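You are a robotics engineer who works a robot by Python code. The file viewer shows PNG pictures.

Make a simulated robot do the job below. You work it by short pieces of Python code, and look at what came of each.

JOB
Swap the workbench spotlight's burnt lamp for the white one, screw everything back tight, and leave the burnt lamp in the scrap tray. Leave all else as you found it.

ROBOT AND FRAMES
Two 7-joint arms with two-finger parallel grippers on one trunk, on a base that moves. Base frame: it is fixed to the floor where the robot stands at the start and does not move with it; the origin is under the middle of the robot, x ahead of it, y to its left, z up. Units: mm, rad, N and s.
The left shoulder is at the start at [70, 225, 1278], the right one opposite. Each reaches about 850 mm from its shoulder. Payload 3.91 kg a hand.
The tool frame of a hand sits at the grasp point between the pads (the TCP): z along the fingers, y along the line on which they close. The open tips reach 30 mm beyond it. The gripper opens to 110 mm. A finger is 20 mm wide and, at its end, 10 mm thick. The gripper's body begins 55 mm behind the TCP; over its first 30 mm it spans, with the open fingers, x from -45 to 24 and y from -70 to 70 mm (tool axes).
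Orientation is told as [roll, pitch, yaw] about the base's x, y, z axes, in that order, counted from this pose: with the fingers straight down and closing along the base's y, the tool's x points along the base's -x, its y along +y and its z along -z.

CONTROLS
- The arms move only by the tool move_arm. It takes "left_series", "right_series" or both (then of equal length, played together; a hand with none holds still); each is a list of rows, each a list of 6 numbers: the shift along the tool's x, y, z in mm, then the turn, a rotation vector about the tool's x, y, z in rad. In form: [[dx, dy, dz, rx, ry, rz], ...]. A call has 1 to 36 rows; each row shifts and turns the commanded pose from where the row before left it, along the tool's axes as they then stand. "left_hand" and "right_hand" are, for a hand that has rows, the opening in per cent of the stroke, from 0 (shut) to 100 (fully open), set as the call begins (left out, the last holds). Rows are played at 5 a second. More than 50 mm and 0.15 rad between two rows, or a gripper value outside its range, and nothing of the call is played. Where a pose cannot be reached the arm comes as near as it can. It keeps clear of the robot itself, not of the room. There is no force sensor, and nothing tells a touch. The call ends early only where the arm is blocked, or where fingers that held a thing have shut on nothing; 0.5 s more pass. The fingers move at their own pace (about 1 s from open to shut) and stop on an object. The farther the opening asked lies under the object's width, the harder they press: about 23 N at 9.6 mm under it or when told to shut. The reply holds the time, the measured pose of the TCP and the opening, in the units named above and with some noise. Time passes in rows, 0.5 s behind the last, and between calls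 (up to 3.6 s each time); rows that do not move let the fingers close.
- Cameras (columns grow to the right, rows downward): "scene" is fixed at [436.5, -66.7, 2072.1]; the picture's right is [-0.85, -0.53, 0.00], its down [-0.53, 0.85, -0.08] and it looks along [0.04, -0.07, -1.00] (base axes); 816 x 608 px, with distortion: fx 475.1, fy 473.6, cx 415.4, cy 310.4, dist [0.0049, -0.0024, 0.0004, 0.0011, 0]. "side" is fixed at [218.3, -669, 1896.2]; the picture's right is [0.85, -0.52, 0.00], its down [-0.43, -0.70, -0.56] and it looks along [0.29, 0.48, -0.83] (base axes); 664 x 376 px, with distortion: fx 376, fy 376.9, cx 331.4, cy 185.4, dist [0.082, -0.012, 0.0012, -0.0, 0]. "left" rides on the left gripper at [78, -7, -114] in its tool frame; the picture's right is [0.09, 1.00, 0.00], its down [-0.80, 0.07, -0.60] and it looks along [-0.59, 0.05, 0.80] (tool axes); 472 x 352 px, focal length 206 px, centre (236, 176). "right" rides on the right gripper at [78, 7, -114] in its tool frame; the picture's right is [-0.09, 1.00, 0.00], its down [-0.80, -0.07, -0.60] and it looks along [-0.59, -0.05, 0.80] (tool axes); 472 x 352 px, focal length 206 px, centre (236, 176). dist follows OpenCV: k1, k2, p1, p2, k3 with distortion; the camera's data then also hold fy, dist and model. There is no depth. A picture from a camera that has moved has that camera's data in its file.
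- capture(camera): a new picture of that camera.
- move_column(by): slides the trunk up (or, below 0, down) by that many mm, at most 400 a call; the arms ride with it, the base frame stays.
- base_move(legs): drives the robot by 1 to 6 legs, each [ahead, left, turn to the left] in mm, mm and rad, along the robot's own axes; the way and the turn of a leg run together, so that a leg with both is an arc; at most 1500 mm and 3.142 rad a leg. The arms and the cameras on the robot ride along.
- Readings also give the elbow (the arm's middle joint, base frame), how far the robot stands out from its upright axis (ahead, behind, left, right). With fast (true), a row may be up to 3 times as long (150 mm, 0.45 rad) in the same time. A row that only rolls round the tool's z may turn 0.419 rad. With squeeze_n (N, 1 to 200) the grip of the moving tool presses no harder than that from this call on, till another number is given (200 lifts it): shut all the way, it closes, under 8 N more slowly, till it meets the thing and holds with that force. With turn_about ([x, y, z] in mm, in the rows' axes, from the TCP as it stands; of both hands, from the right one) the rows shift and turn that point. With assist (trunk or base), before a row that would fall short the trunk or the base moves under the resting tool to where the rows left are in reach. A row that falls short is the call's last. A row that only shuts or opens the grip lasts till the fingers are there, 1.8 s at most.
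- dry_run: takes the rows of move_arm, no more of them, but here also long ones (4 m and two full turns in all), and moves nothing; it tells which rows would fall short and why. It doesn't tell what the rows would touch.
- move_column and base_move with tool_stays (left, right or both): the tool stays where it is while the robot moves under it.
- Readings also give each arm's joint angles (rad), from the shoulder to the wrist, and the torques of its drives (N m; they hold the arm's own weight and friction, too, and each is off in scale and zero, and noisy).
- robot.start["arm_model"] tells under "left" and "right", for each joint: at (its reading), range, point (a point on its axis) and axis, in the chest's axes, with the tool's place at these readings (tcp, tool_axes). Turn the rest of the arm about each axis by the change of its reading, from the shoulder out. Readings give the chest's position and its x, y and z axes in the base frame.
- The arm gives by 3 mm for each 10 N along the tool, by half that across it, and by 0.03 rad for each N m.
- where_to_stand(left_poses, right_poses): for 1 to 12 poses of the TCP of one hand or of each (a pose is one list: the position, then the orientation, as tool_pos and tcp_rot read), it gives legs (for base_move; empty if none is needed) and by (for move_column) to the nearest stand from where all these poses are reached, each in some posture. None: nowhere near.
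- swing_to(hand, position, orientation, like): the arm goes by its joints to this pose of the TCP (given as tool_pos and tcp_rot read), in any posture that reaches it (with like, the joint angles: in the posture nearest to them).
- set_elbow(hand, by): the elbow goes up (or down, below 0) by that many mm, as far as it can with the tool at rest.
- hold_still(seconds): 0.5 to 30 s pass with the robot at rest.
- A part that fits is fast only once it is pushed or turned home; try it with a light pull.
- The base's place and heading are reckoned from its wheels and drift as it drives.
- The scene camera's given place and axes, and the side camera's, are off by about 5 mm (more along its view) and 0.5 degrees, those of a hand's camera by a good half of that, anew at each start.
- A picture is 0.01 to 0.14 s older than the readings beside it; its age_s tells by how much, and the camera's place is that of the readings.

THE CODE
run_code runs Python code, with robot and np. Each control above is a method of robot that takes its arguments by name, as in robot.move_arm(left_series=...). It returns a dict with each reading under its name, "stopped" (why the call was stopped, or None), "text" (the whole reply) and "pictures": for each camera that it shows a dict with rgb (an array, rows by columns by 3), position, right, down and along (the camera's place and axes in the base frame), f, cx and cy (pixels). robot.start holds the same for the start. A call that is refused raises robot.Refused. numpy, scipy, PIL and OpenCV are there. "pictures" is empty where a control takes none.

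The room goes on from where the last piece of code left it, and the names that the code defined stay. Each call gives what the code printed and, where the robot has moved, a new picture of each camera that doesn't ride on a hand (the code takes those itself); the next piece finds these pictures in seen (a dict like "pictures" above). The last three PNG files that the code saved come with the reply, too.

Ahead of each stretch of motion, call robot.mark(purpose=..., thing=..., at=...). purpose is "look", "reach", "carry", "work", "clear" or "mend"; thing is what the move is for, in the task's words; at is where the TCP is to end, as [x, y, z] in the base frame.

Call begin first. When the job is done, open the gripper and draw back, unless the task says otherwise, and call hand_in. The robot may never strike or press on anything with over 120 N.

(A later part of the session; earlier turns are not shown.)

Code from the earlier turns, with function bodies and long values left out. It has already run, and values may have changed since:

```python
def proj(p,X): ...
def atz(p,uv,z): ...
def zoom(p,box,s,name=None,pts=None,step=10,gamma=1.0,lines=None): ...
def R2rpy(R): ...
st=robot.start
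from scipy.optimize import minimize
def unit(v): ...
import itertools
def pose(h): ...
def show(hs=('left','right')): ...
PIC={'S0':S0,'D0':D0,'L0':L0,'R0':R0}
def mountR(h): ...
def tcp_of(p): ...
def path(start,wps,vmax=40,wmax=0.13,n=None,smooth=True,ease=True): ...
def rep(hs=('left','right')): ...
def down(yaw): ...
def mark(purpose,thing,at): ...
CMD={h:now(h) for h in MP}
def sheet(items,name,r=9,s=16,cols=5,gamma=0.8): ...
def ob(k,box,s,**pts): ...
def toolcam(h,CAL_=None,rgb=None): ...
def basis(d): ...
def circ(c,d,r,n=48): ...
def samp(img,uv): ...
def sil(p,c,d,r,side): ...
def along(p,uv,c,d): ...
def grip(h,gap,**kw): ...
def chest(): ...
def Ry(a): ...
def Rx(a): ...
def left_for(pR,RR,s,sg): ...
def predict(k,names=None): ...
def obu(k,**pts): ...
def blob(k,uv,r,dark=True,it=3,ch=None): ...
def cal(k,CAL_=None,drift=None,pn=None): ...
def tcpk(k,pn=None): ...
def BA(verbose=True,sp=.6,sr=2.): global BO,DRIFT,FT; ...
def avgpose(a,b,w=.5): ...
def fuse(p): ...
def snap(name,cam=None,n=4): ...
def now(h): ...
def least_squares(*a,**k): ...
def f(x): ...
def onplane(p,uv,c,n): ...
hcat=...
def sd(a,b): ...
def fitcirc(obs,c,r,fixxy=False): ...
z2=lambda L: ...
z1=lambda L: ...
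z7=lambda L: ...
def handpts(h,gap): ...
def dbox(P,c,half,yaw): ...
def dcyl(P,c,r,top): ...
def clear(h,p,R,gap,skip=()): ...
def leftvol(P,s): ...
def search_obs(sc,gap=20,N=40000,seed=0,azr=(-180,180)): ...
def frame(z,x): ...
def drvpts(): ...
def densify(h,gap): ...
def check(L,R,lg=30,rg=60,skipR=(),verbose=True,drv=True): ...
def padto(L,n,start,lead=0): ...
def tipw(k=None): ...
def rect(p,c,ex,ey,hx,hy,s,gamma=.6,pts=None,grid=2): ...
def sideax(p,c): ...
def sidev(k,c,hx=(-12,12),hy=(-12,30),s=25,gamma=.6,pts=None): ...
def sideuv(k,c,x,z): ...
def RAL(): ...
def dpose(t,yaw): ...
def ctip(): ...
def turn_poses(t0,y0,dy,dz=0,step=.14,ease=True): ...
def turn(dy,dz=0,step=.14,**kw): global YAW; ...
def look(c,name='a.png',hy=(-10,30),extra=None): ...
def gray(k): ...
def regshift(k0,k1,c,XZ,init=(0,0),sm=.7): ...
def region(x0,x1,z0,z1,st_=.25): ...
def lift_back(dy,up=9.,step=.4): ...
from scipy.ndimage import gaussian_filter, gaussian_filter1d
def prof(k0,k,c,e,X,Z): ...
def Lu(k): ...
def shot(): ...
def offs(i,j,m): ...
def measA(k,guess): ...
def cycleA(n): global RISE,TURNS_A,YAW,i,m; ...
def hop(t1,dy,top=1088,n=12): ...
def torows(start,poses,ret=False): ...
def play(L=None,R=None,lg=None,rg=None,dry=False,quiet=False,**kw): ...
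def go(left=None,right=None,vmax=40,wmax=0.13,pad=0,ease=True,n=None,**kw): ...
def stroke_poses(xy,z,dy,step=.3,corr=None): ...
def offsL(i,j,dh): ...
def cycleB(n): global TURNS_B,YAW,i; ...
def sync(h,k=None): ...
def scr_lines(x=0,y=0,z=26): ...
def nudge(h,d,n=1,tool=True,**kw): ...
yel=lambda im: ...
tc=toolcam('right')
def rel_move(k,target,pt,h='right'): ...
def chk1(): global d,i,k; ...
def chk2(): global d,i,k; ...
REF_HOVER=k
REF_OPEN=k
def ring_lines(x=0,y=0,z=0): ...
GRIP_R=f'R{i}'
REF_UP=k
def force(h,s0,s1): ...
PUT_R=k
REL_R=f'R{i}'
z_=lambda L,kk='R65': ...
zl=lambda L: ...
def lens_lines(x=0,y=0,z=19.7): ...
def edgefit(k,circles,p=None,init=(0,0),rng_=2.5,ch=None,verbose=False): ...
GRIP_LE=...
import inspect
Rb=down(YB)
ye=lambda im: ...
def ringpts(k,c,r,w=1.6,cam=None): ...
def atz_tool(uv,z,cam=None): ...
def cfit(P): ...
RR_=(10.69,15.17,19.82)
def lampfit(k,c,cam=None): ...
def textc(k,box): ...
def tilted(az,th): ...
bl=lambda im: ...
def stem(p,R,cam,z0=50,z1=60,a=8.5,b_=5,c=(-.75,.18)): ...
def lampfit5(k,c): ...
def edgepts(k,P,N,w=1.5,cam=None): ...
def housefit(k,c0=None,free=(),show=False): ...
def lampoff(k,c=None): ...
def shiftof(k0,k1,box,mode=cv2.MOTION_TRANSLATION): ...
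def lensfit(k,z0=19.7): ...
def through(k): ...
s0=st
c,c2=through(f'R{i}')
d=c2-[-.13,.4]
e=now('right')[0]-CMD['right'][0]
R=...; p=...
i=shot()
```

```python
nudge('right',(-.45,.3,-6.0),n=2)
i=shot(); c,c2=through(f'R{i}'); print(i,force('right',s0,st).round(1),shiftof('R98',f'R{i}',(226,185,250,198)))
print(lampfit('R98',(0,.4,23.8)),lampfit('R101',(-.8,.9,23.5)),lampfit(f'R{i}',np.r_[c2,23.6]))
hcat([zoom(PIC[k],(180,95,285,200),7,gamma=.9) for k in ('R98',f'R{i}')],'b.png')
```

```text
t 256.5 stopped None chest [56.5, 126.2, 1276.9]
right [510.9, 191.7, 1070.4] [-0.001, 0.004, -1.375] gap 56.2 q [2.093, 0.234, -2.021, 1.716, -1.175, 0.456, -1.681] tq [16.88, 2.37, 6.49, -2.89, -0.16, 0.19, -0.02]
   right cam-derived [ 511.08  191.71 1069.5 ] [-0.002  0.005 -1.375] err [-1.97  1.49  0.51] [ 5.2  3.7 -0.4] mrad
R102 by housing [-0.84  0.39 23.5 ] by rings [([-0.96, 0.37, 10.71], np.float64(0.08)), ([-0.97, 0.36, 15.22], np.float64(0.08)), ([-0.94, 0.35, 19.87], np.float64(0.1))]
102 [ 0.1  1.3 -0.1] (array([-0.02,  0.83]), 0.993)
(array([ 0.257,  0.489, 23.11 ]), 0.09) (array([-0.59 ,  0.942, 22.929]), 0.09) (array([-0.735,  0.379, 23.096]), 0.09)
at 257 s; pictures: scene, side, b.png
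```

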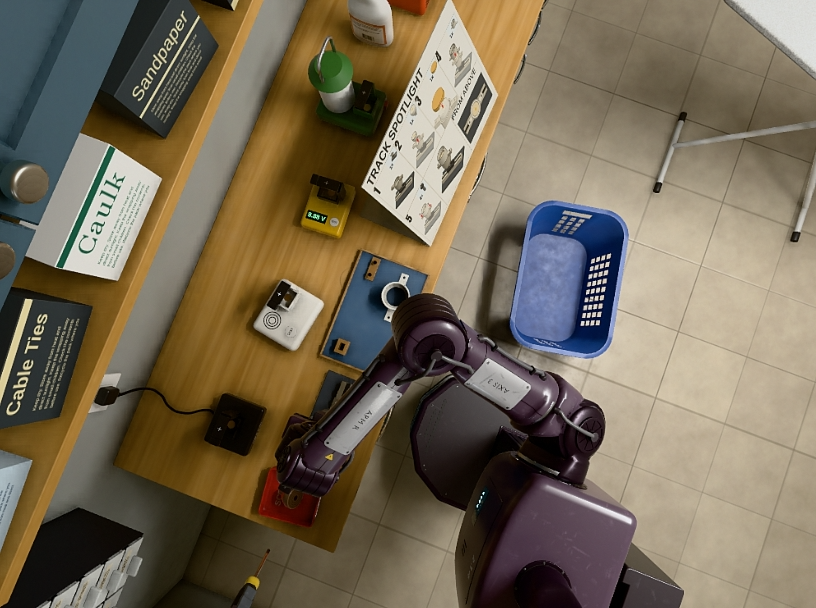

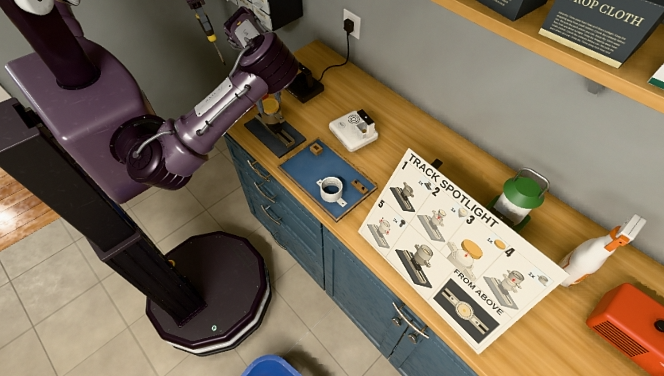

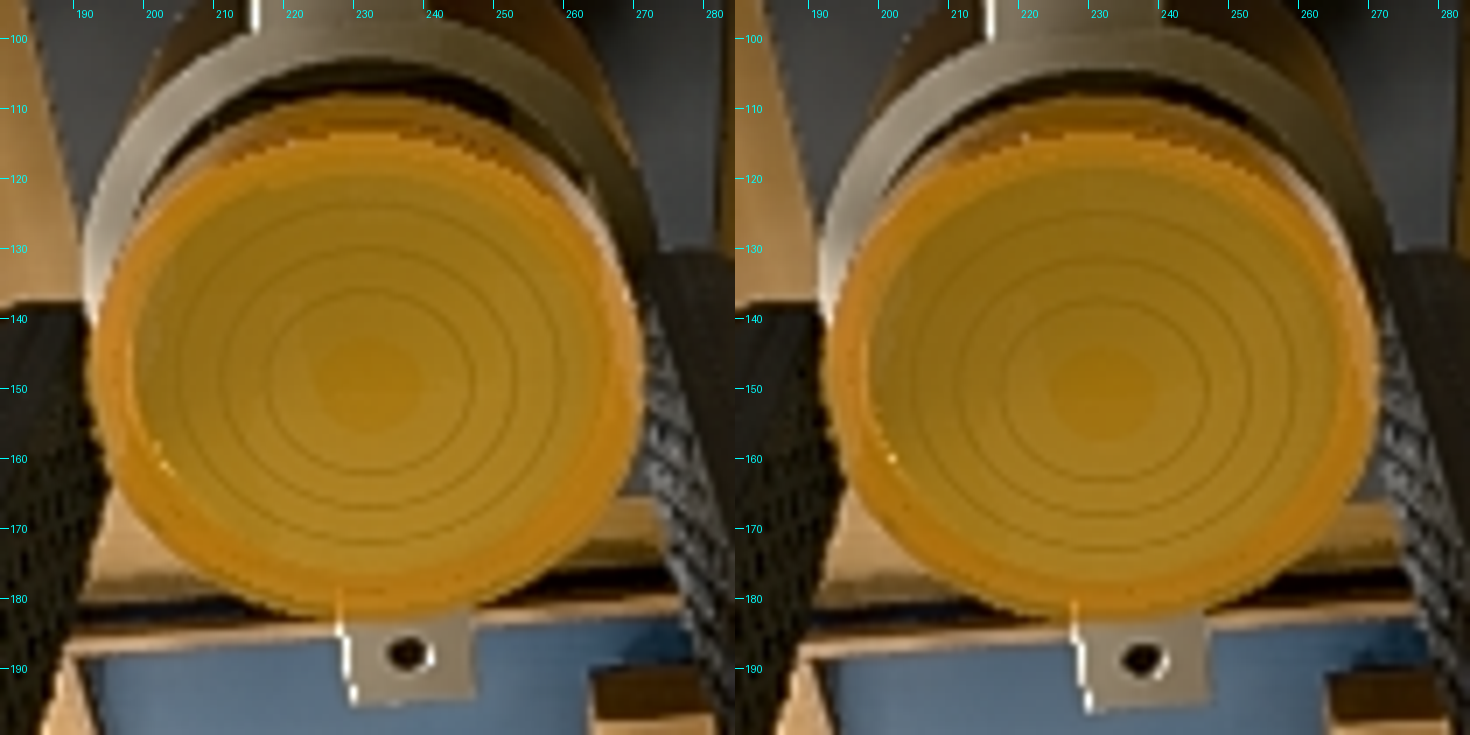

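```python
nudge('right',(-.9,0,0))
i=shot(); l,e=lampfit(f'R{i}',(0,.4,23.2)); print(i,l,e)
if abs(l[0]-.25)<.45 and abs(l[1]-.35)<.55 and l[2]<23.8:
    mark('clear','amber lens',(512,190,1100))
    grip('right',80)
    i=shot(); l,e=lampfit(f'R{i}',l); print(i,l,e,edgefit(f'R{i}',[([0,0,l[2]-3.3],28.1,0,360),([0,0,l[2]+8.7],28.1,-60,60)]))
hcat([zoom(PIC[k],(180,95,285,200),7,gamma=.9) for k in ('R98',f'R{i}')],'b.png')
```

```text
t 256.9 stopped None chest [56.5, 126.4, 1277.0]
right [513.0, 189.1, 1069.6] [-0.002, 0.008, -1.374] gap 56.2 q [2.093, 0.239, -2.023, 1.719, -1.173, 0.454, -1.682] tq [16.6, 2.86, 6.37, -3.14, -0.23, 0.05, -0.09]
   right cam-derived [ 512.52  189.28 1069.79] [-0.003  0.007 -1.375] err [-0.7  -0.06  0.8 ] [7.2 4.7 0.2] mrad
103 [-0.275  0.464 23.21 ] 0.08
at 257 s; pictures: scene, side, b.png
```

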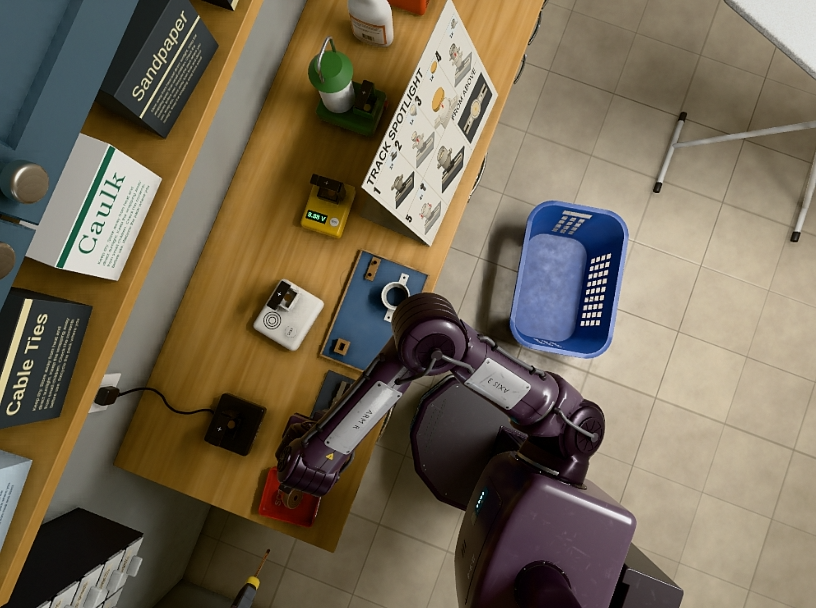

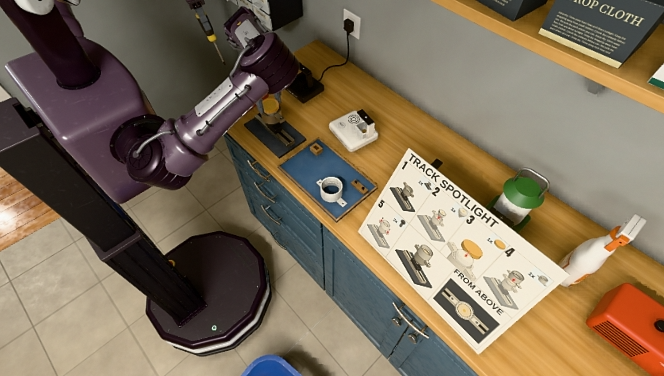

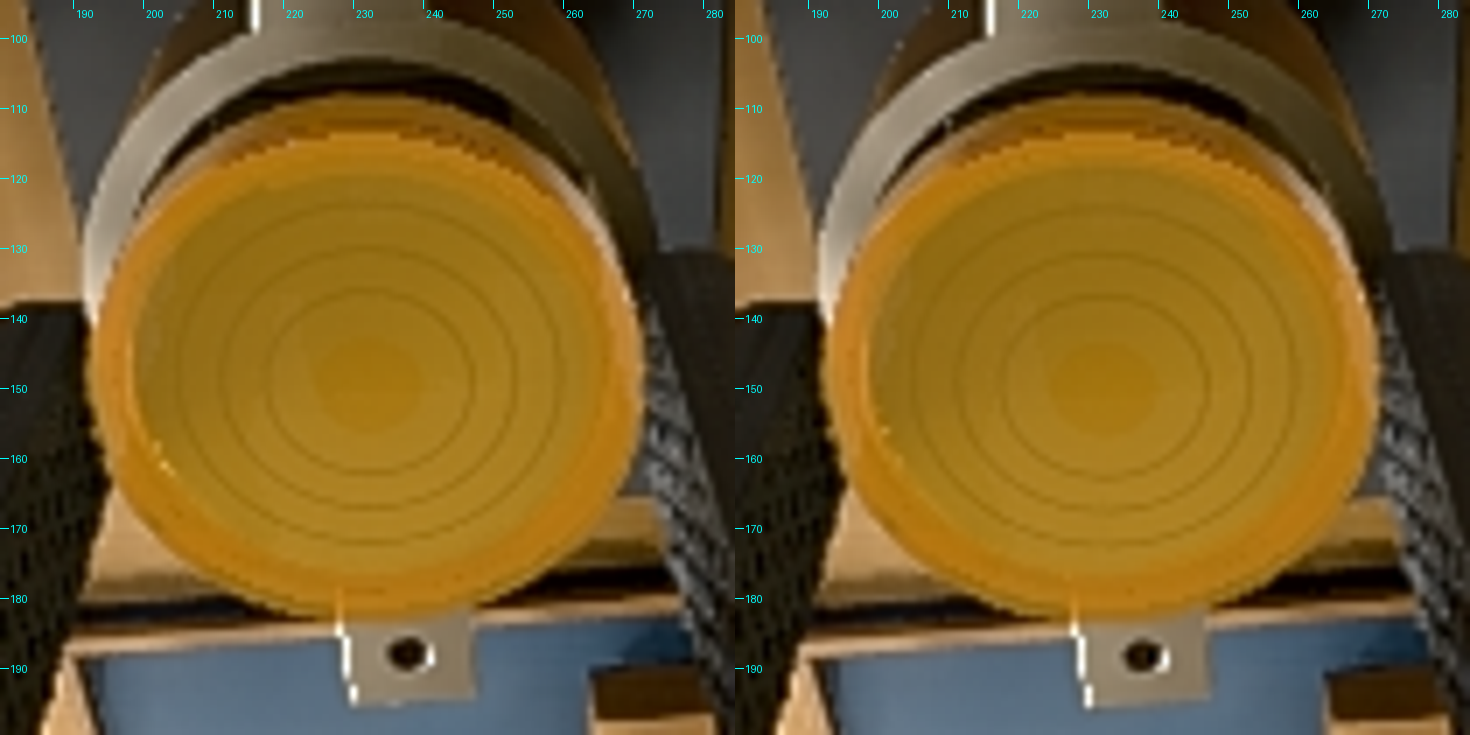

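```python
mark('clear','amber lens',(512,190,1100))
grip('right',80)
i=shot(); LENS_ON=f'R{i}'; l,e=lampfit(f'R{i}',l); print(i,l,e,edgefit(f'R{i}',[([0,0,l[2]-3.3],28.1,0,360),([0,0,l[2]+8.7],28.1,-60,60)]))
p0=CMD['right'][0]
wps=[(p0+[0,0,32],Rb),(np.array([526,65,1092.]),Rb),(np.array([548,-130.3,1025.]),Rb),(np.array([548,-130.3,975.]),Rb)]
P_=path(CMD['right'],wps,vmax=28); print([p.round().tolist() for p,R in P_])
mark('reach','retaining ring',(547.6,-130.3,964.6))
play(R=P_)
i=shot();snap(f'S{i}');snap(f'D{i}');print(i)
p,R=tcpk(f'R{i}'); dz=p[2]-964.6
RINGC=lambda dz:[([0,0,dz],33,0,360),([51.7,0,38+dz],3,0,360)]
print([edgefit(k,RINGC(z)).round(2) for k,z in ((GRIP_R,0),(PUT_R,0),(f'R{i}',dz))],dz)
d=edgefit(f'R{i}',RINGC(dz))
zoom(PIC[f'R{i}'],(150,30,320,210),5,'a.png',lines=ring_lines(d[0],d[1],dz))
hcat([zoom(PIC[f'L{j}'],(10,70,110,150),8,gamma=.7) for j in (64,i)],'b.png')
```

```text
t 258.1 stopped None chest [56.8, 126.0, 1277.0]
right [511.1, 189.3, 1068.9] [0.0, -0.002, -1.375] gap 80.1 q [2.094, 0.232, -2.025, 1.719, -1.178, 0.452, -1.679] tq [17.2, 2.18, 7.51, -3.66, -0.02, 0.28, -0.06]
   right cam-derived [ 511.41  189.43 1068.5 ] [-0.    -0.002 -1.375] err [-1.82  0.09 -0.49] [-1.9  0.3 -0.2] mrad
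104 [ 1.284  0.891 22.551] 0.08 [0.938 0.765]
[[513.0, 189.0, 1079.0], [514.0, 185.0, 1094.0], [516.0, 164.0, 1099.0], [519.0, 137.0, 1097.0], [521.0, 110.0, 1095.0], [524.0, 83.0, 1093.0], [527.0, 56.0, 1089.0], [530.0, 31.0, 1080.0], [533.0, 5.0, 1071.0], [536.0, -21.0, 1063.0], [539.0, -46.0, 1054.0], [541.0, -72.0, 1045.0], [544.0, -98.0, 1036.0], [547.0, -121.0, 1026.0], [548.0, -130.0, 1005.0], [548.0, -130.0, 985.0], [548.0, -130.0, 975.0]]
t 262.4 stopped None chest [56.6, 122.6, 1277.3]
right [548.6, -129.5, 973.8] [0.0, 0.001, -1.372] gap 80.1 q [2.059, 1.121, -2.309, 1.881, -1.227, 0.106, -2.438] tq [13.23, -4.22, 7.95, -0.75, 0.06, 0.26, 0.04]
   right cam-derived [ 548.51 -129.52  973.71] [-0.     0.001 -1.374] err [ 0.54  0.83 -1.32] [1.4 0.8 1.1] mrad
105
[array([ 0.17, -0.24]), array([ 0.29, -0.16]), array([ 0.11, -1.45])] 9.110192751072645
at 262 s; pictures: scene, side, a.png, b.png
```

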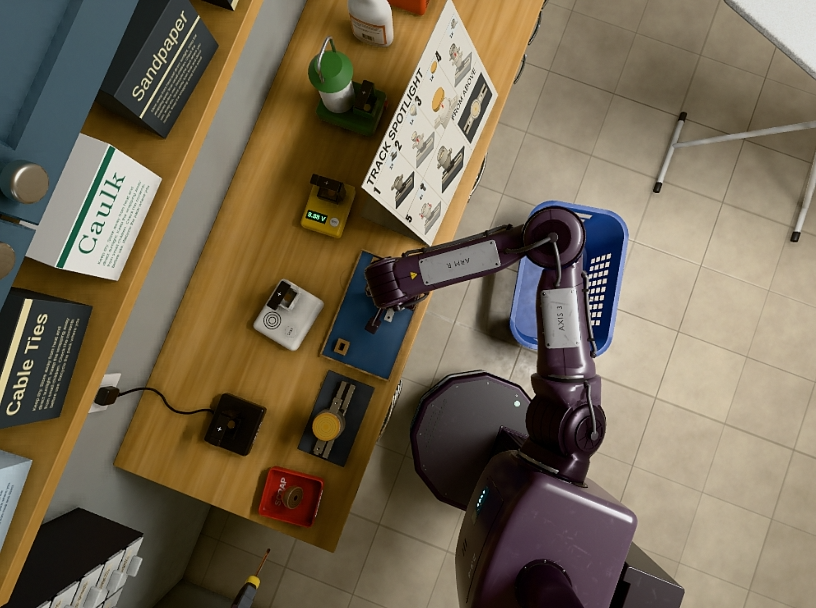

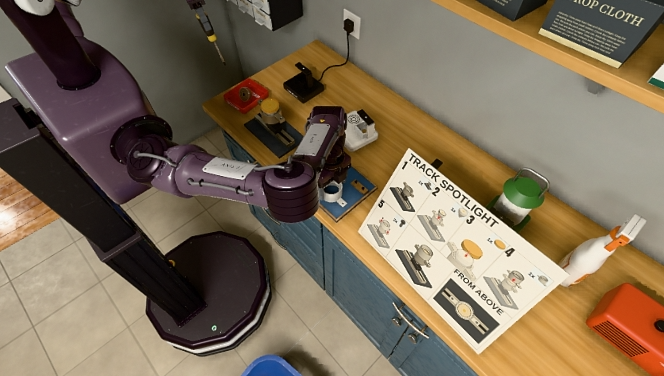

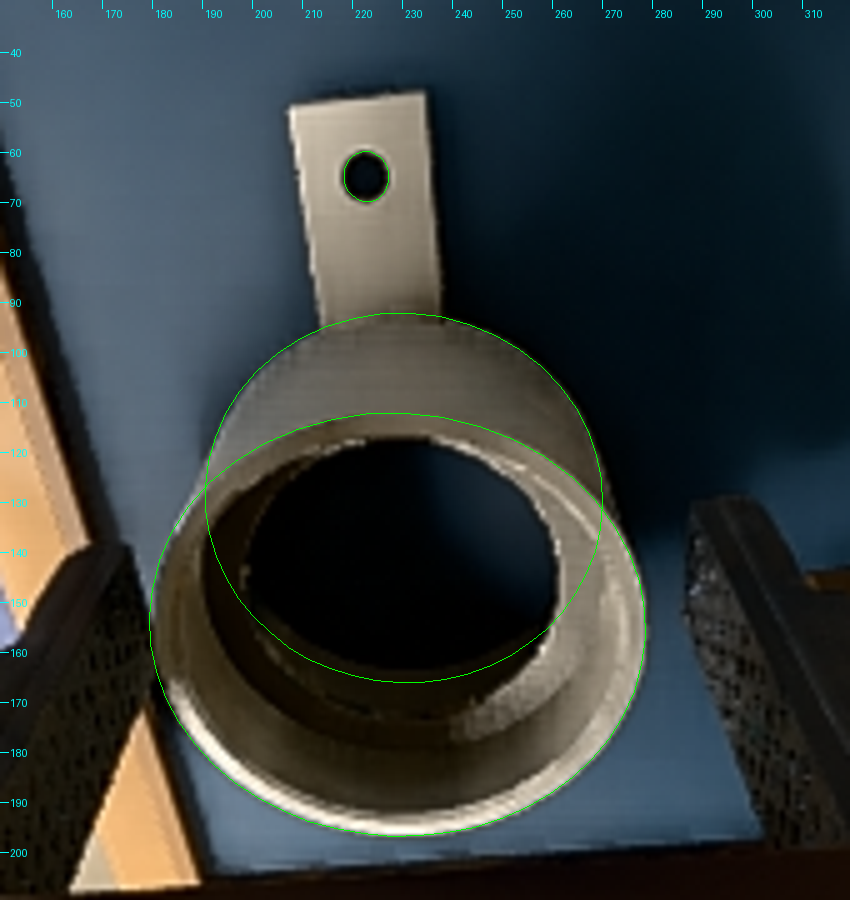

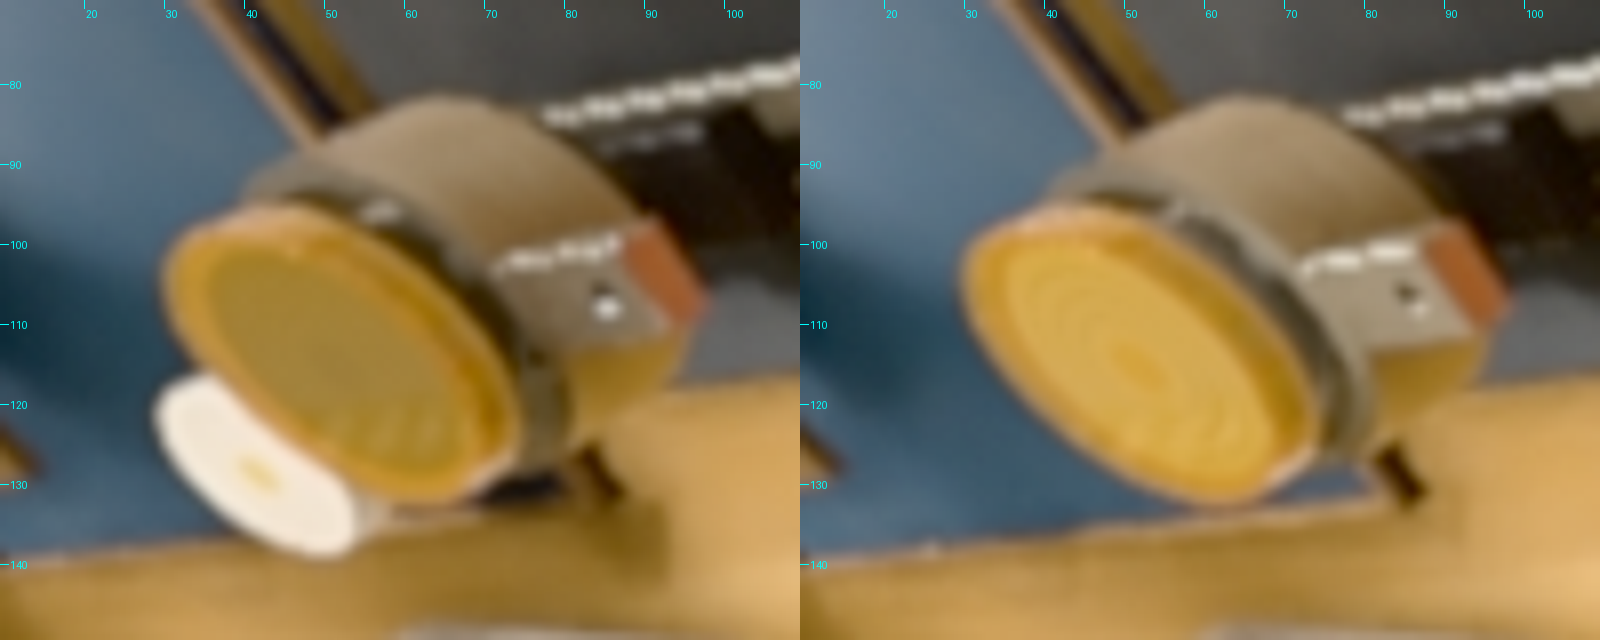

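```python
nudge('right',(0,-1.0,9.8),n=2)
grip('right',0,squeeze_n=18)
i=shot(); GRIP_R2=f'R{i}'; print(i,[(edgefit(k,[([0,0,0],33,0,360)]).round(2),edgefit(k,[([51.7,0,38],3,0,360)]).round(2)) for k in (GRIP_R,PUT_R,GRIP_R2)])
if abs(st['right_finger_gap']-63.7)<1.5:
    p0=CMD['right'][0]
    wps=[(p0+[0,0,45],Rb),(np.array([529,40,1106.]),Rb),(np.array([513.2,190.2,1114.]),Rb),(np.array([513.2,190.2,1104.]),Rb)]
    P_=path(CMD['right'],wps,vmax=26); print([p.round().tolist() for p,R in P_])
    mark('carry','retaining ring',(512.5,190,1070))
    play(R=P_)
    i=shot(); print(i)
    hcat([zoom(PIC[k],(170,30,300,205),5,gamma=.7) for k in (REF_UP,f'R{i}')],'a.png')
    hcat([zoom(PIC[f'L{j}'],(0,70,110,160),7,gamma=.7) for j in (61,i)],'b.png')
```

```text
t 263.3 stopped None chest [56.4, 122.3, 1277.4]
right [547.5, -130.2, 964.4] [0.0, 0.001, -1.372] gap 80.1 q [1.983, 1.14, -2.246, 1.874, -1.234, 0.072, -2.452] tq [13.41, -3.71, 7.71, -0.92, 0.05, 0.29, 0.0]
   right cam-derived [ 547.24 -130.61  963.9 ] [ 0.001  0.002 -1.374] err [ 0.25 -0.07 -1.33] [2.3 0.  1.5] mrad
t 264.4 stopped None chest [56.7, 122.6, 1277.4]
right [547.9, -130.2, 964.4] [-0.002, 0.001, -1.372] gap 64.1 q [1.983, 1.138, -2.246, 1.871, -1.236, 0.075, -2.454] tq [14.12, -2.95, 8.06, -0.57, 0.03, 0.3, -0.11]
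   right cam-derived [ 547.4  -130.29  963.97] [-0.003  0.002 -1.372] err [ 0.4   0.26 -1.26] [2.1 3.5 3.4] mrad
106 [(array([0.28, 0.18]), array([ 0.15, -0.4 ])), (array([0.26, 0.16]), array([ 0.3 , -0.29])), (array([-0.3 ,  0.09]), array([ 0.11, -0.09]))]
[[547.0, -131.0, 974.0], [547.0, -131.0, 993.0], [546.0, -123.0, 1013.0], [544.0, -103.0, 1026.0], [542.0, -81.0, 1038.0], [540.0, -60.0, 1050.0], [537.0, -38.0, 1062.0], [535.0, -16.0, 1074.0], [533.0, 5.0, 1086.0], [530.0, 27.0, 1099.0], [528.0, 50.0, 1106.0], [525.0, 74.0, 1108.0], [523.0, 99.0, 1109.0], [520.0, 124.0, 1110.0], [518.0, 148.0, 1112.0], [515.0, 173.0, 1113.0], [513.0, 188.0, 1110.0], [513.0, 190.0, 1104.0]]
t 269.1 stopped None chest [57.5, 124.7, 1278.0]
right [512.4, 189.6, 1103.5] [-0.002, 0.001, -1.372] gap 64.1 q [2.142, 0.243, -1.977, 1.696, -1.243, 0.515, -1.714] tq [18.25, 2.82, 7.35, -3.38, -0.02, 0.23, -0.08]
   right cam-derived [ 512.99  189.65 1103.74] [-0.002  0.001 -1.373] err [-0.17 -0.51 -0.25] [1.3 2.4 1.7] mrad
107
at 269 s; pictures: scene, side, a.png, b.png
```

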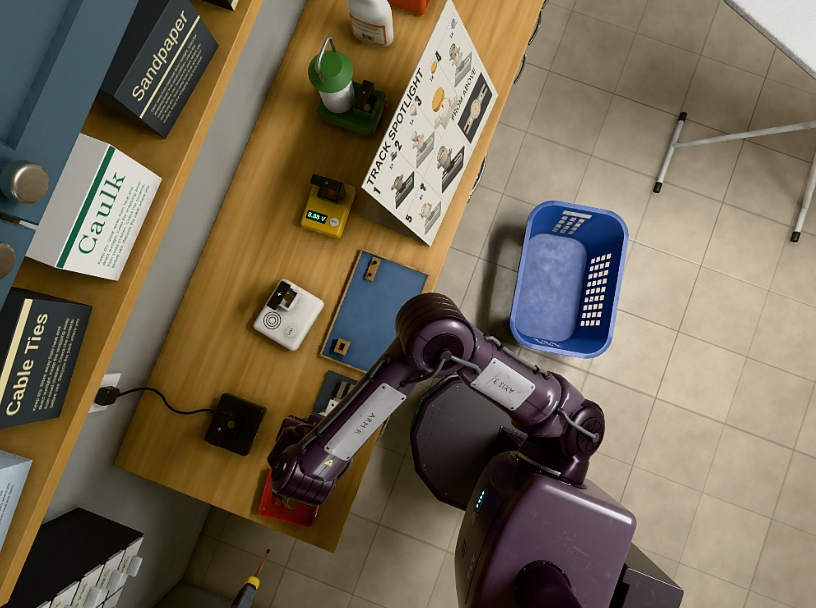

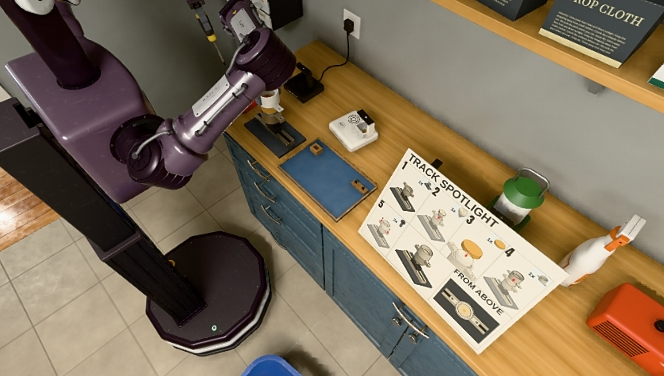

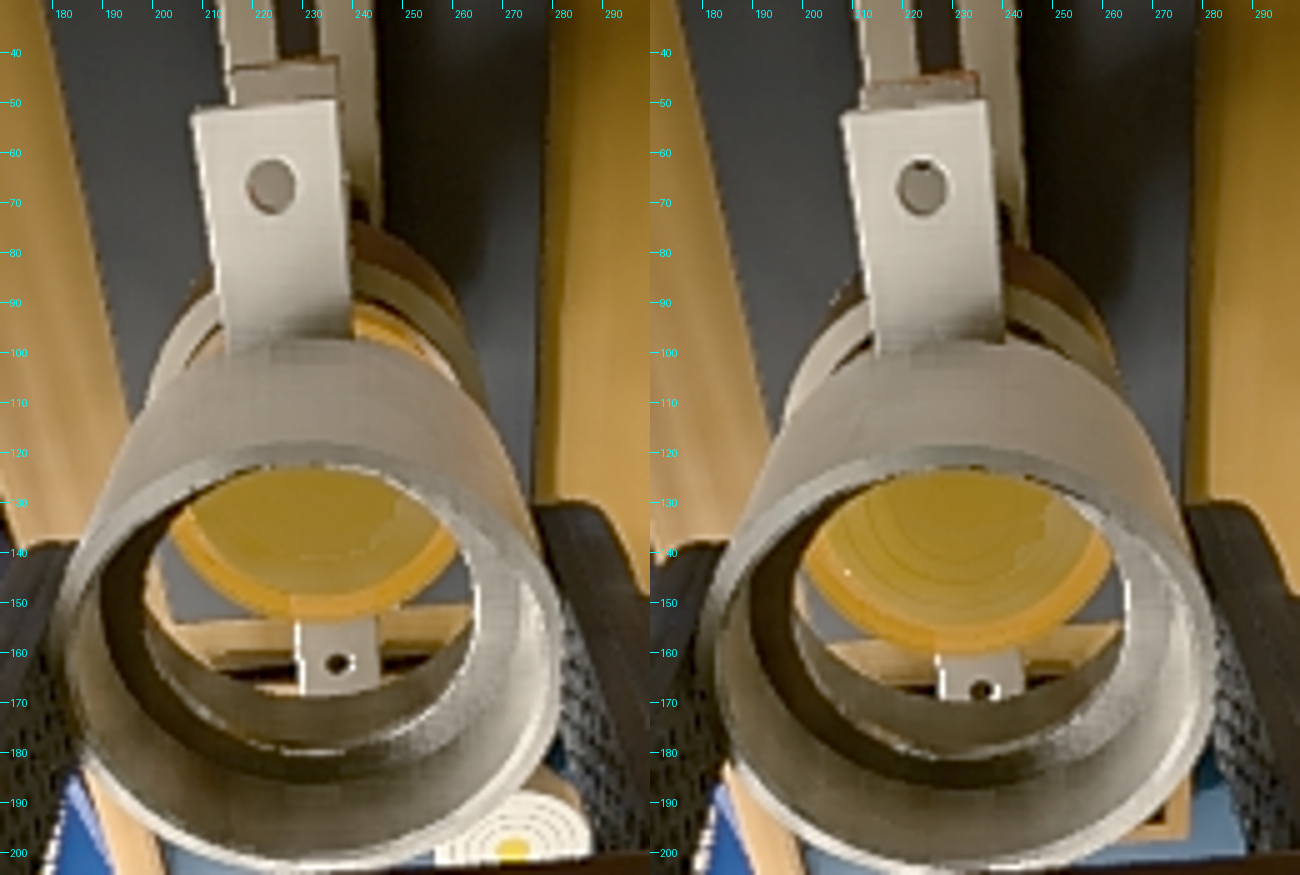

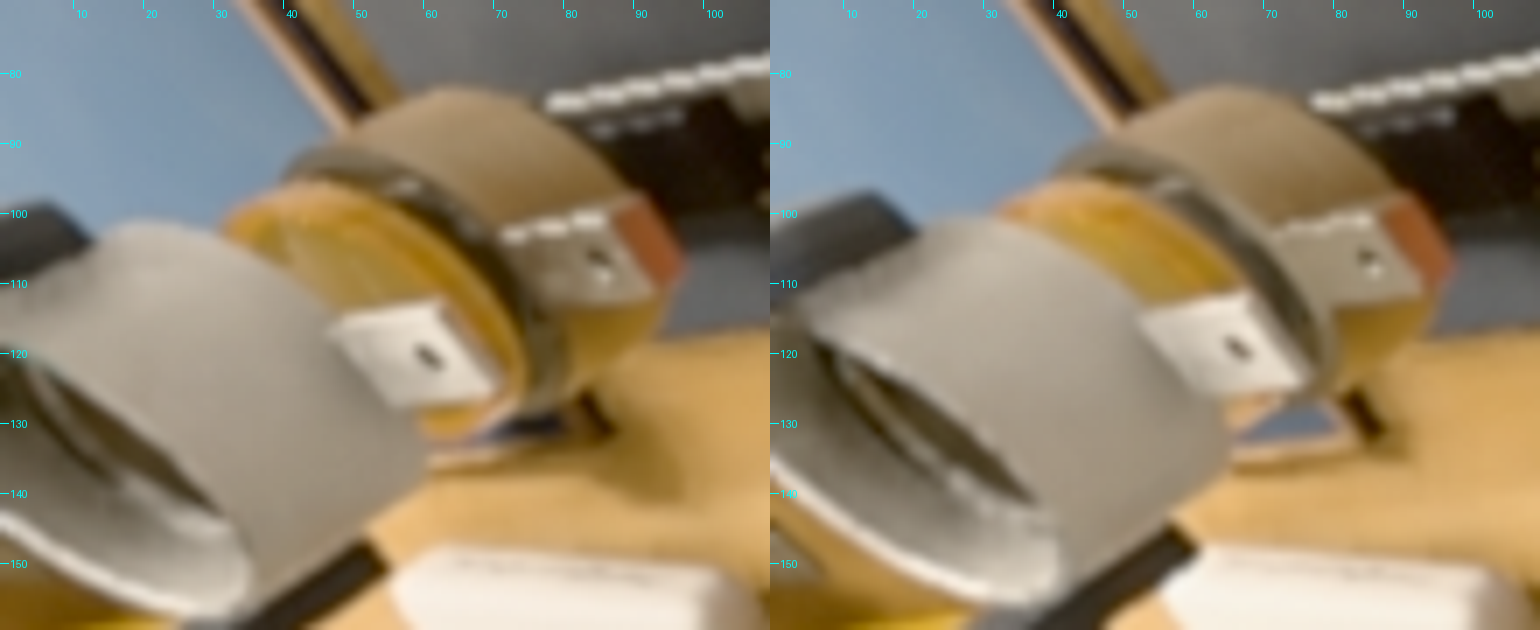

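```python
def lampxy(k,c0=None,a0=0,a1=360,rs=RR_,w=1.8):
    p,R=tcpk(k); c=R.T@(np.array([511.9,189.7,1046.3])-p)
    if c0 is not None: c[:2]=c0
    g=gaussian_filter(np.log(PIC[k]['rgb'].astype(float)[...,:2].mean(2)+5),.5); a=np.radians(np.arange(a0,a1,3)); n=np.c_[np.cos(a),np.sin(a),0*a]
    def sc(d):
        s=0
        for r in rs:
            U=[proj(tc,np.r_[d,c[2]]+n*(r+t)) for t in (-1,0,1)]; v=[samp(g,u) for u in U]; m=U[1][:,1]>127+((U[1][:,0]-231)/32)**2*14
            s+=np.clip(v[1]-(v[0]+v[2])/2,-.05,.05)[m].sum()
        return s
    G=np.arange(-w,w+.01,.3); b=min((sc(c[:2]+d),tuple(c[:2]+d)) for d in itertools.product(G,G))[1]
    r=minimize(sc,b,method='Nelder-Mead',options=dict(xatol=.02,initial_simplex=np.array(b)+np.array([[0,0],[.2,0],[0,.2]])))
    return np.r_[r.x,c[2]].round(2),round(r.fun,2)
for k in ('R98','R102','R107'): print(k,lampxy(k))
for k,uv in (('R61',(237,162)),('R107',(235.7,167.6)),('R98',(237.6,187.8)),('R102',(237.6,188.6)),('R74',(235.3,184.3))):
    u=blob(k,uv,3.2); p,R=tcpk(k); X=atz(cal(k),u,1027.5); print(k,u,(R.T@(X-p)+[51.7,0,0]).round(2))
print([(edgefit(k,[([0,0,0],33,0,360)]).round(2),edgefit(k,[([51.7,0,38],3,0,360)]).round(2)) for k in (GRIP_R,REF_UP,'R107')])
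```

```text
R98 (array([ 0.01,  0.47, 23.5 ]), np.float64(-13.56))
R102 (array([-0.82,  0.38, 23.19]), np.float64(-14.0))
R107 (array([-0.32, -1.24, 57.45]), np.float64(-3.53))
R61 [236.936 162.31 ] [ 0.38  0.27 85.39]
R107 [235.668 168.94 ] [-2.09 -1.36 76.18]
R98 [237.629 187.88 ] [-0.34  0.63 42.01]
R102 [237.599 188.698] [-1.11  0.54 41.72]
R74 [235.31  184.714] [ 0.   -1.56 46.55]
[(array([0.28, 0.18]), array([ 0.15, -0.4 ])), (array([0.26, 0.08]), array([ 0.17, -0.4 ])), (array([-0.27,  0.12]), array([ 0.03, -0.32]))]
at 269 s; pictures: none, as the robot has not moved
```

```python
RC_=np.array([-.1,0.]); s0=st
nudge('right',(-.25,-1.1,9),n=2)
i=shot(); c,f=lampxy(f'R{i}'); d=c[:2]-RC_; print(i,c,f,d)
if np.linalg.norm(d)<.8:
    nudge('right',(d[0]*.8,d[1]*.8,7),n=2)
    i=shot(); c,f=lampxy(f'R{i}'); d=c[:2]-RC_; print(i,c,f,d,force('right',s0,st).round(1))
hcat([zoom(PIC[k],(170,30,300,205),5,gamma=.7) for k in (GRIP_R,f'R{i}')],'a.png')
```

```text
t 269.8 stopped None chest [57.6, 124.8, 1278.0]
right [512.6, 189.0, 1095.1] [-0.004, 0.001, -1.374] gap 64.1 q [2.124, 0.244, -1.983, 1.707, -1.232, 0.494, -1.705] tq [17.43, 3.42, 7.21, -3.36, 0.11, 0.11, 0.01]
   right cam-derived [ 512.87  188.57 1094.93] [-0.003  0.002 -1.375] err [ 0.75 -1.17 -0.06] [1.3 3.8 0.3] mrad
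108 [ 0.73  0.27 48.63] -1.29 [0.83 0.27]
at 270 s; pictures: scene, side, a.png
```

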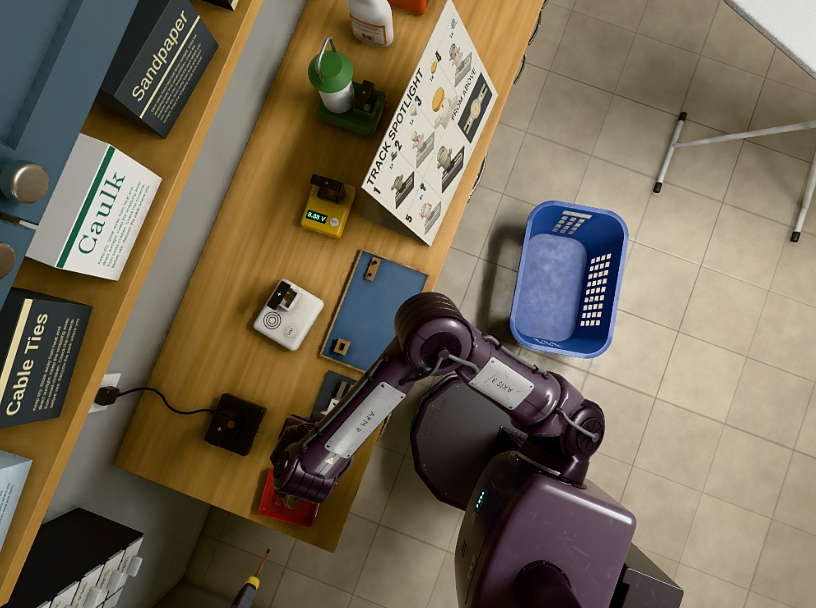

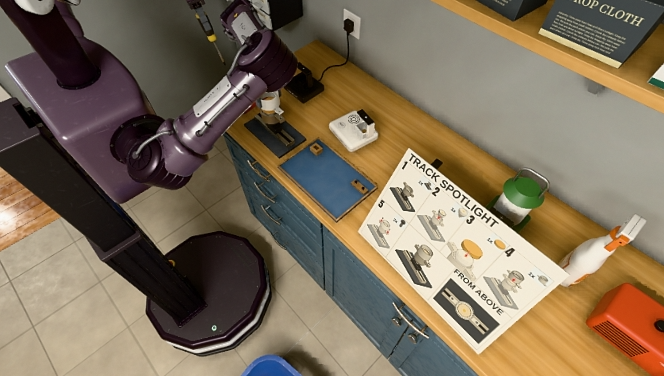

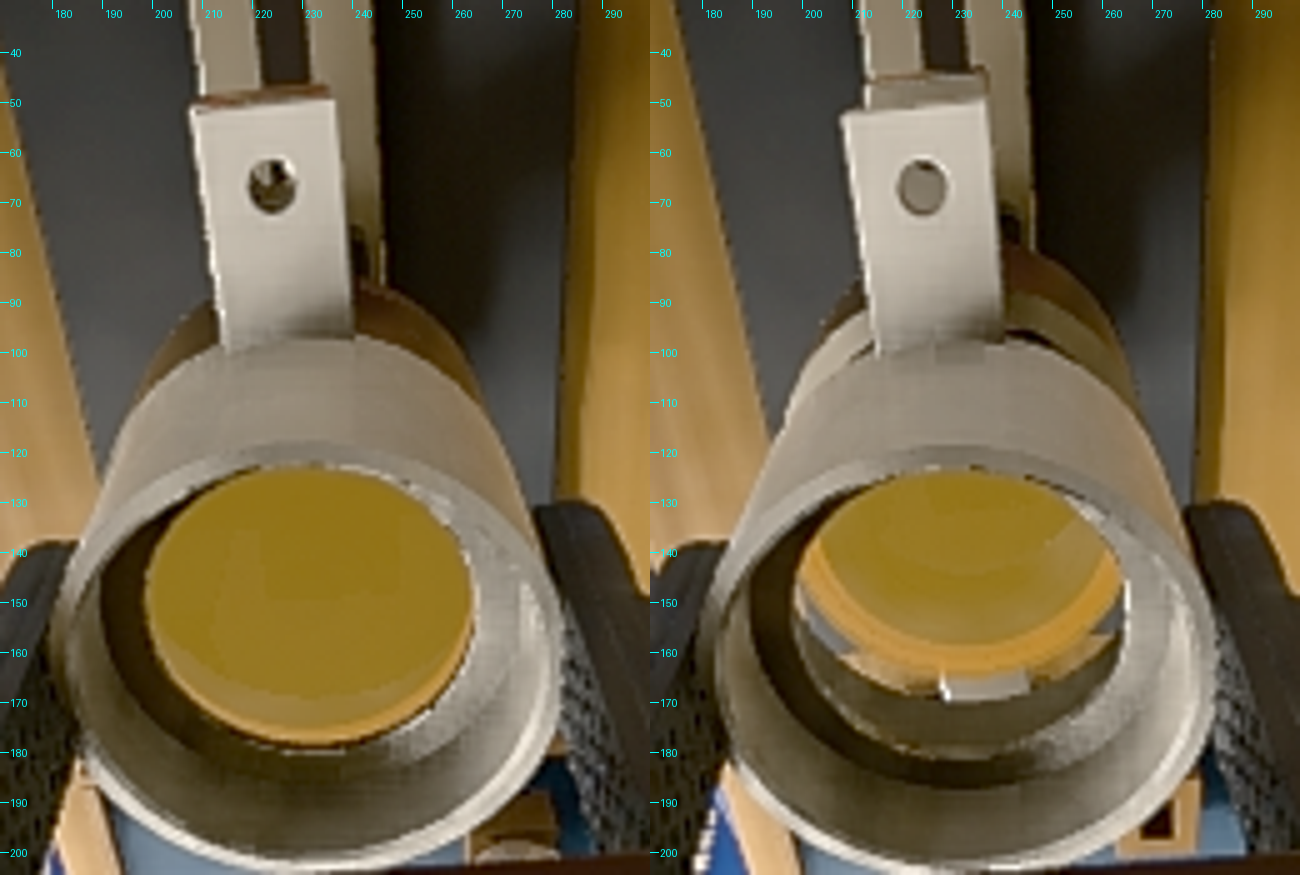

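```python
p,R=CMD['right']; p=p+R@[.8,.2,0]
play(R=[(p+[0,0,-z],R) for z in (1,3,5.5,8)])
e=now('right')[0]-CMD['right'][0]; F=force('right',s0,st); print(F.round(1),e)
if e[2]<1.6:
    p,R=CMD['right']; play(R=[(p+[0,0,-z],R) for z in (5,10,14)])
i=shot(); c,f=lampxy(f'R{i}'); d=c[:2]-RC_; print(i,c,f,d,force('right',s0,st).round(1))
hcat([zoom(PIC[k],(170,30,300,205),5,gamma=.7) for k in (GRIP_R,f'R{i}')],'a.png')
hcat([zoom(PIC[k],(200,35,250,85),12,gamma=.7) for k in (REF_OPEN,GRIP_R,f'R{i}')],'b.png')
```

```text
t 270.9 stopped None chest [57.6, 124.8, 1278.0]
right [511.4, 189.2, 1088.4] [-0.004, 0.001, -1.374] gap 64.1 q [2.112, 0.243, -1.986, 1.71, -1.222, 0.48, -1.7] tq [17.48, 2.5, 6.61, -3.56, 0.12, 0.13, 0.0]
   right cam-derived [ 511.94  189.1  1087.86] [-0.003  0.001 -1.375] err [-0.23 -1.46  0.87] [0.3 3.7 0.4] mrad
[-0.7 -0.6  2.5] [-0.226 -1.462  0.867]
t 272.1 stopped None chest [57.6, 124.9, 1278.0]
right [511.6, 189.9, 1073.3] [-0.004, 0.001, -1.374] gap 64.1 q [2.084, 0.237, -1.998, 1.71, -1.204, 0.452, -1.693] tq [18.35, 2.67, 7.47, -3.42, -0.09, 0.22, 0.01]
   right cam-derived [ 511.56  190.26 1073.47] [-0.004  0.001 -1.375] err [-0.6  -0.3   0.48] [0.7 4.  0.6] mrad
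109 [-0.16  0.1  27.17] -3.94 [-0.06  0.1 ] [ 0.   0.2 -0.4]
at 272 s; pictures: scene, side, a.png, b.png
```

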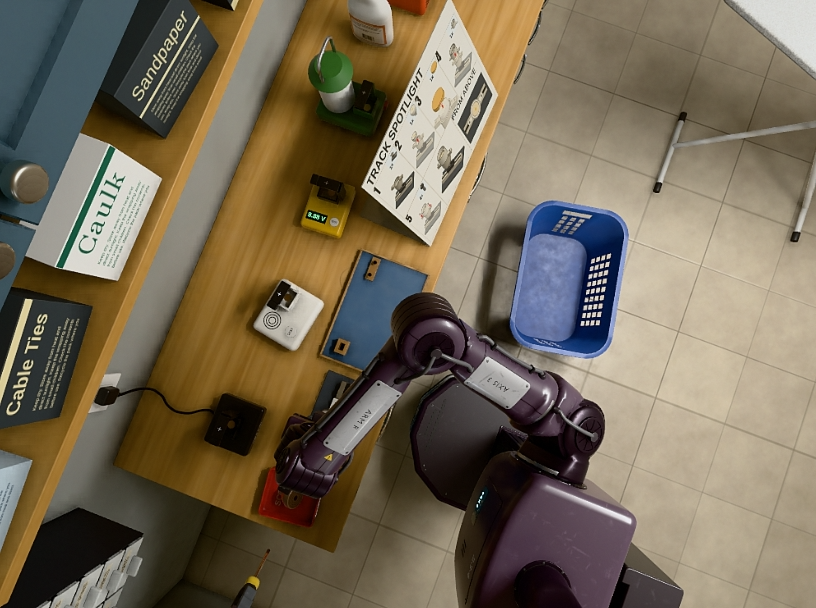

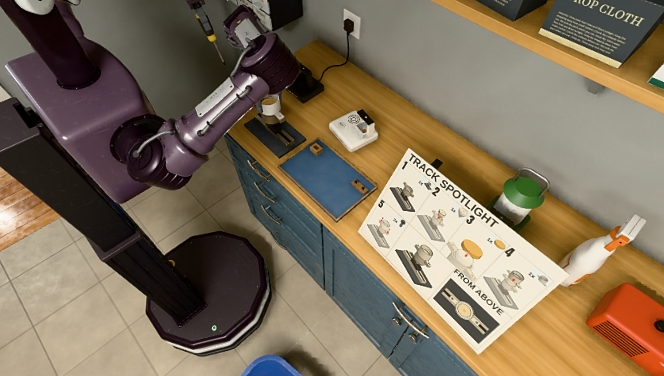

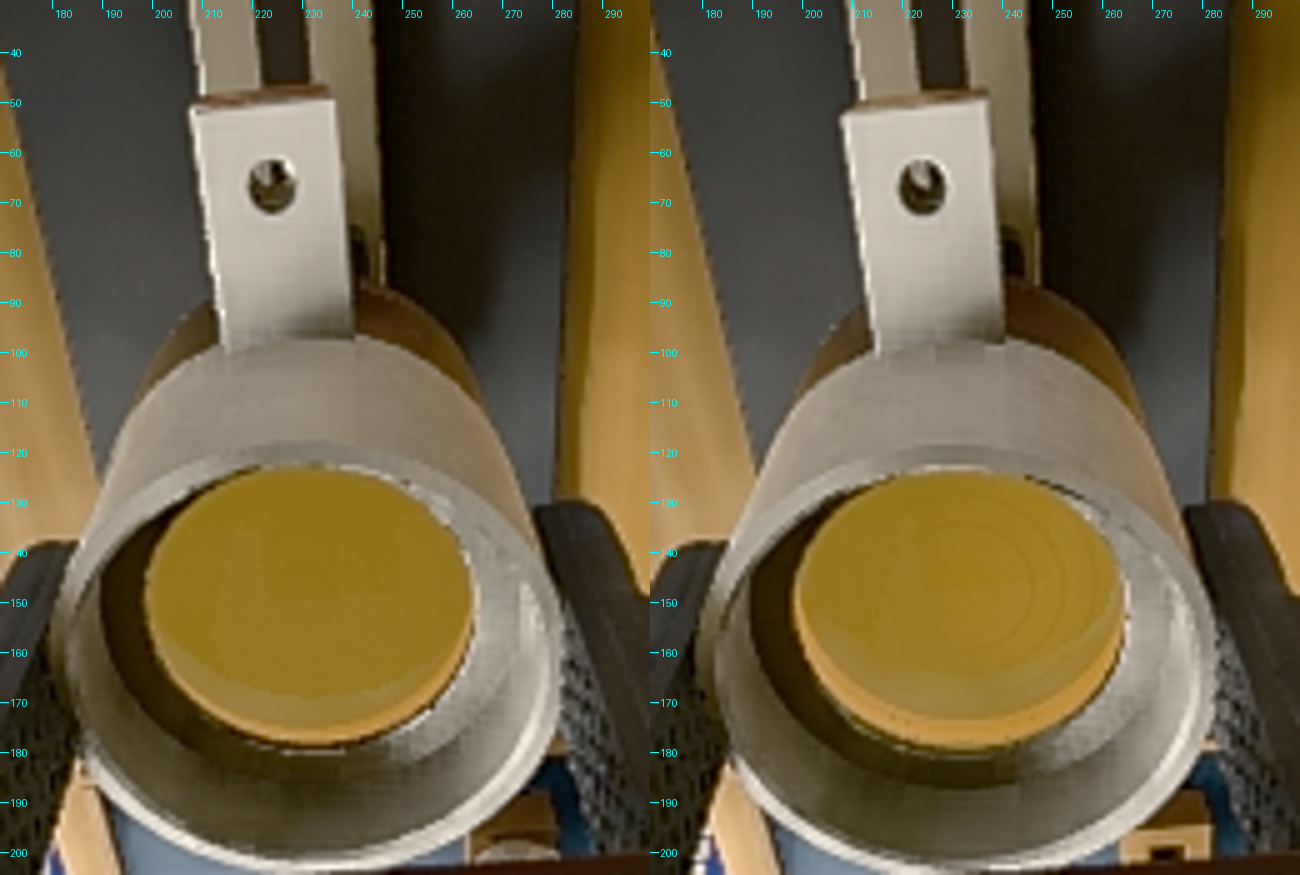

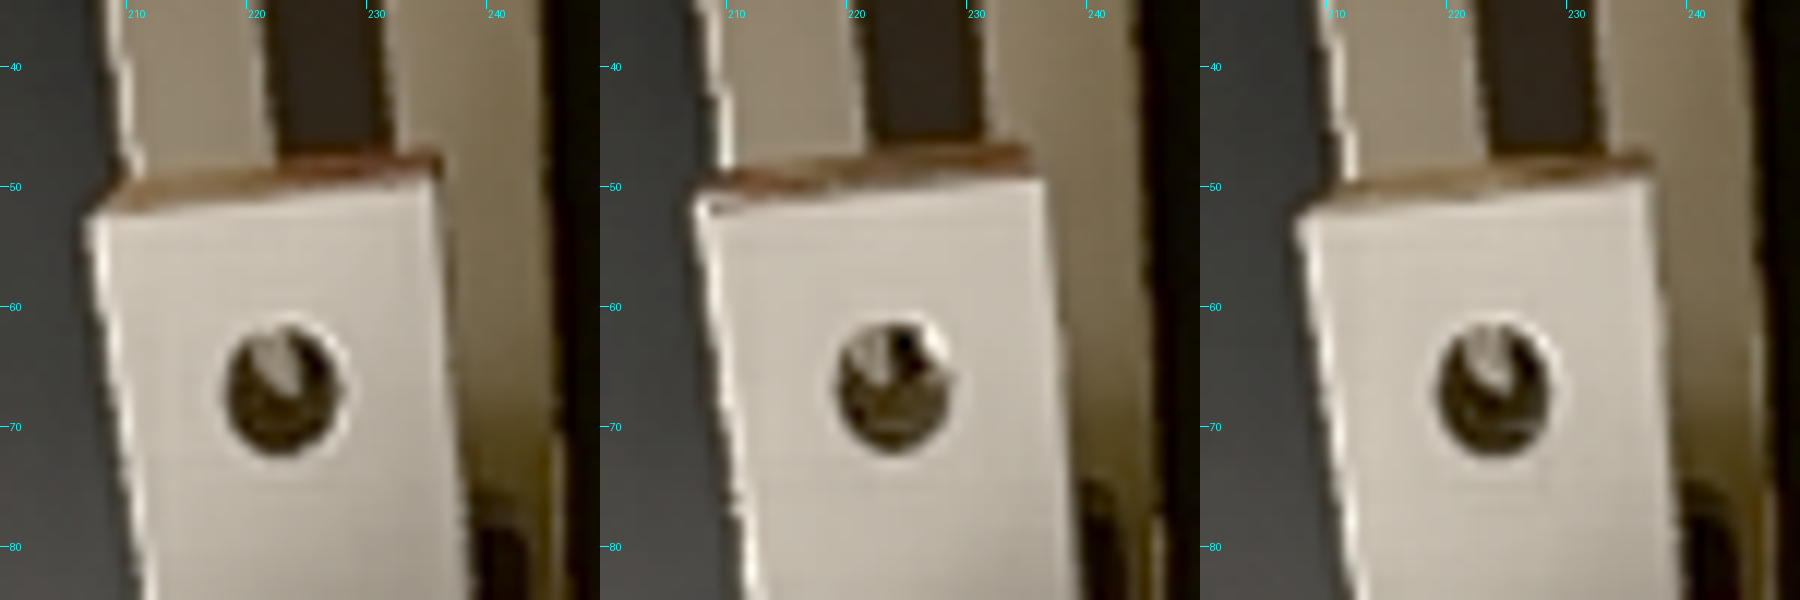

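```python
p,R=CMD['right']; play(R=[(p+[0,0,-z],R) for z in (2,3.5,4.6)])
i=shot(); c,f=lampxy(f'R{i}'); d=c[:2]-RC_; print(i,c,f,d,force('right',s0,st).round(1))
def earoff(k,ref=None):
    ref=ref or REF_OPEN
    a=shiftof(ref,k,(203,54,236,90))[0]; b=shiftof(ref,k,(203,10,250,42))[0]
    h=blob(k,(223.5,67),7)-blob(ref,(223,67),7)
    print(k,'ear',a,'hole',h.round(2),'track',b,'ear-track (px)',round(float(a[0]-b[0]*1.45),2))
try:
    for k in (GRIP_R,'R109',f'R{i}'): earoff(k)
except Exception as ex: print(ex)
hcat([zoom(PIC[k],(170,30,300,205),5,gamma=.7) for k in (REF_OPEN,f'R{i}')],'a.png')
hcat([zoom(PIC[k],(200,35,250,85),12,gamma=.7) for k in (REF_OPEN,'R103',f'R{i}')],'b.png')
hcat([zoom(PIC[f'L{j}'],(10,70,110,160),8,gamma=.7) for j in (58,i)],'c.png')
```

```text
t 273.0 stopped None chest [57.5, 124.9, 1278.0]
right [510.8, 190.4, 1069.4] [-0.002, 0.001, -1.374] gap 64.1 q [2.077, 0.237, -2.002, 1.712, -1.199, 0.442, -1.691] tq [17.09, 3.15, 6.99, -3.12, 0.11, 0.13, -0.05]
   right cam-derived [ 511.34  190.3  1069.33] [-0.002  0.001 -1.375] err [-0.83 -0.26  0.94] [0.9 2.2 0.3] mrad
110 [-0.29  0.31 23.03] -5.37 [-0.19  0.31] [-0.5 -0.5  2.6]
R59 ear [ 0.54 -0.28] hole [ 0.84 -0.32] track [-0.16  2.31] ear-track (px) 0.77
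R109 ear [ 0.91 -0.03] hole [0.98 0.07] track [ 0.48 -5.71] ear-track (px) 0.21
R110 ear [0.92 0.2 ] hole [1.04 0.01] track [1.06 0.91] ear-track (px) -0.62
at 273 s; pictures: scene, side, a.png, b.png, c.png
```

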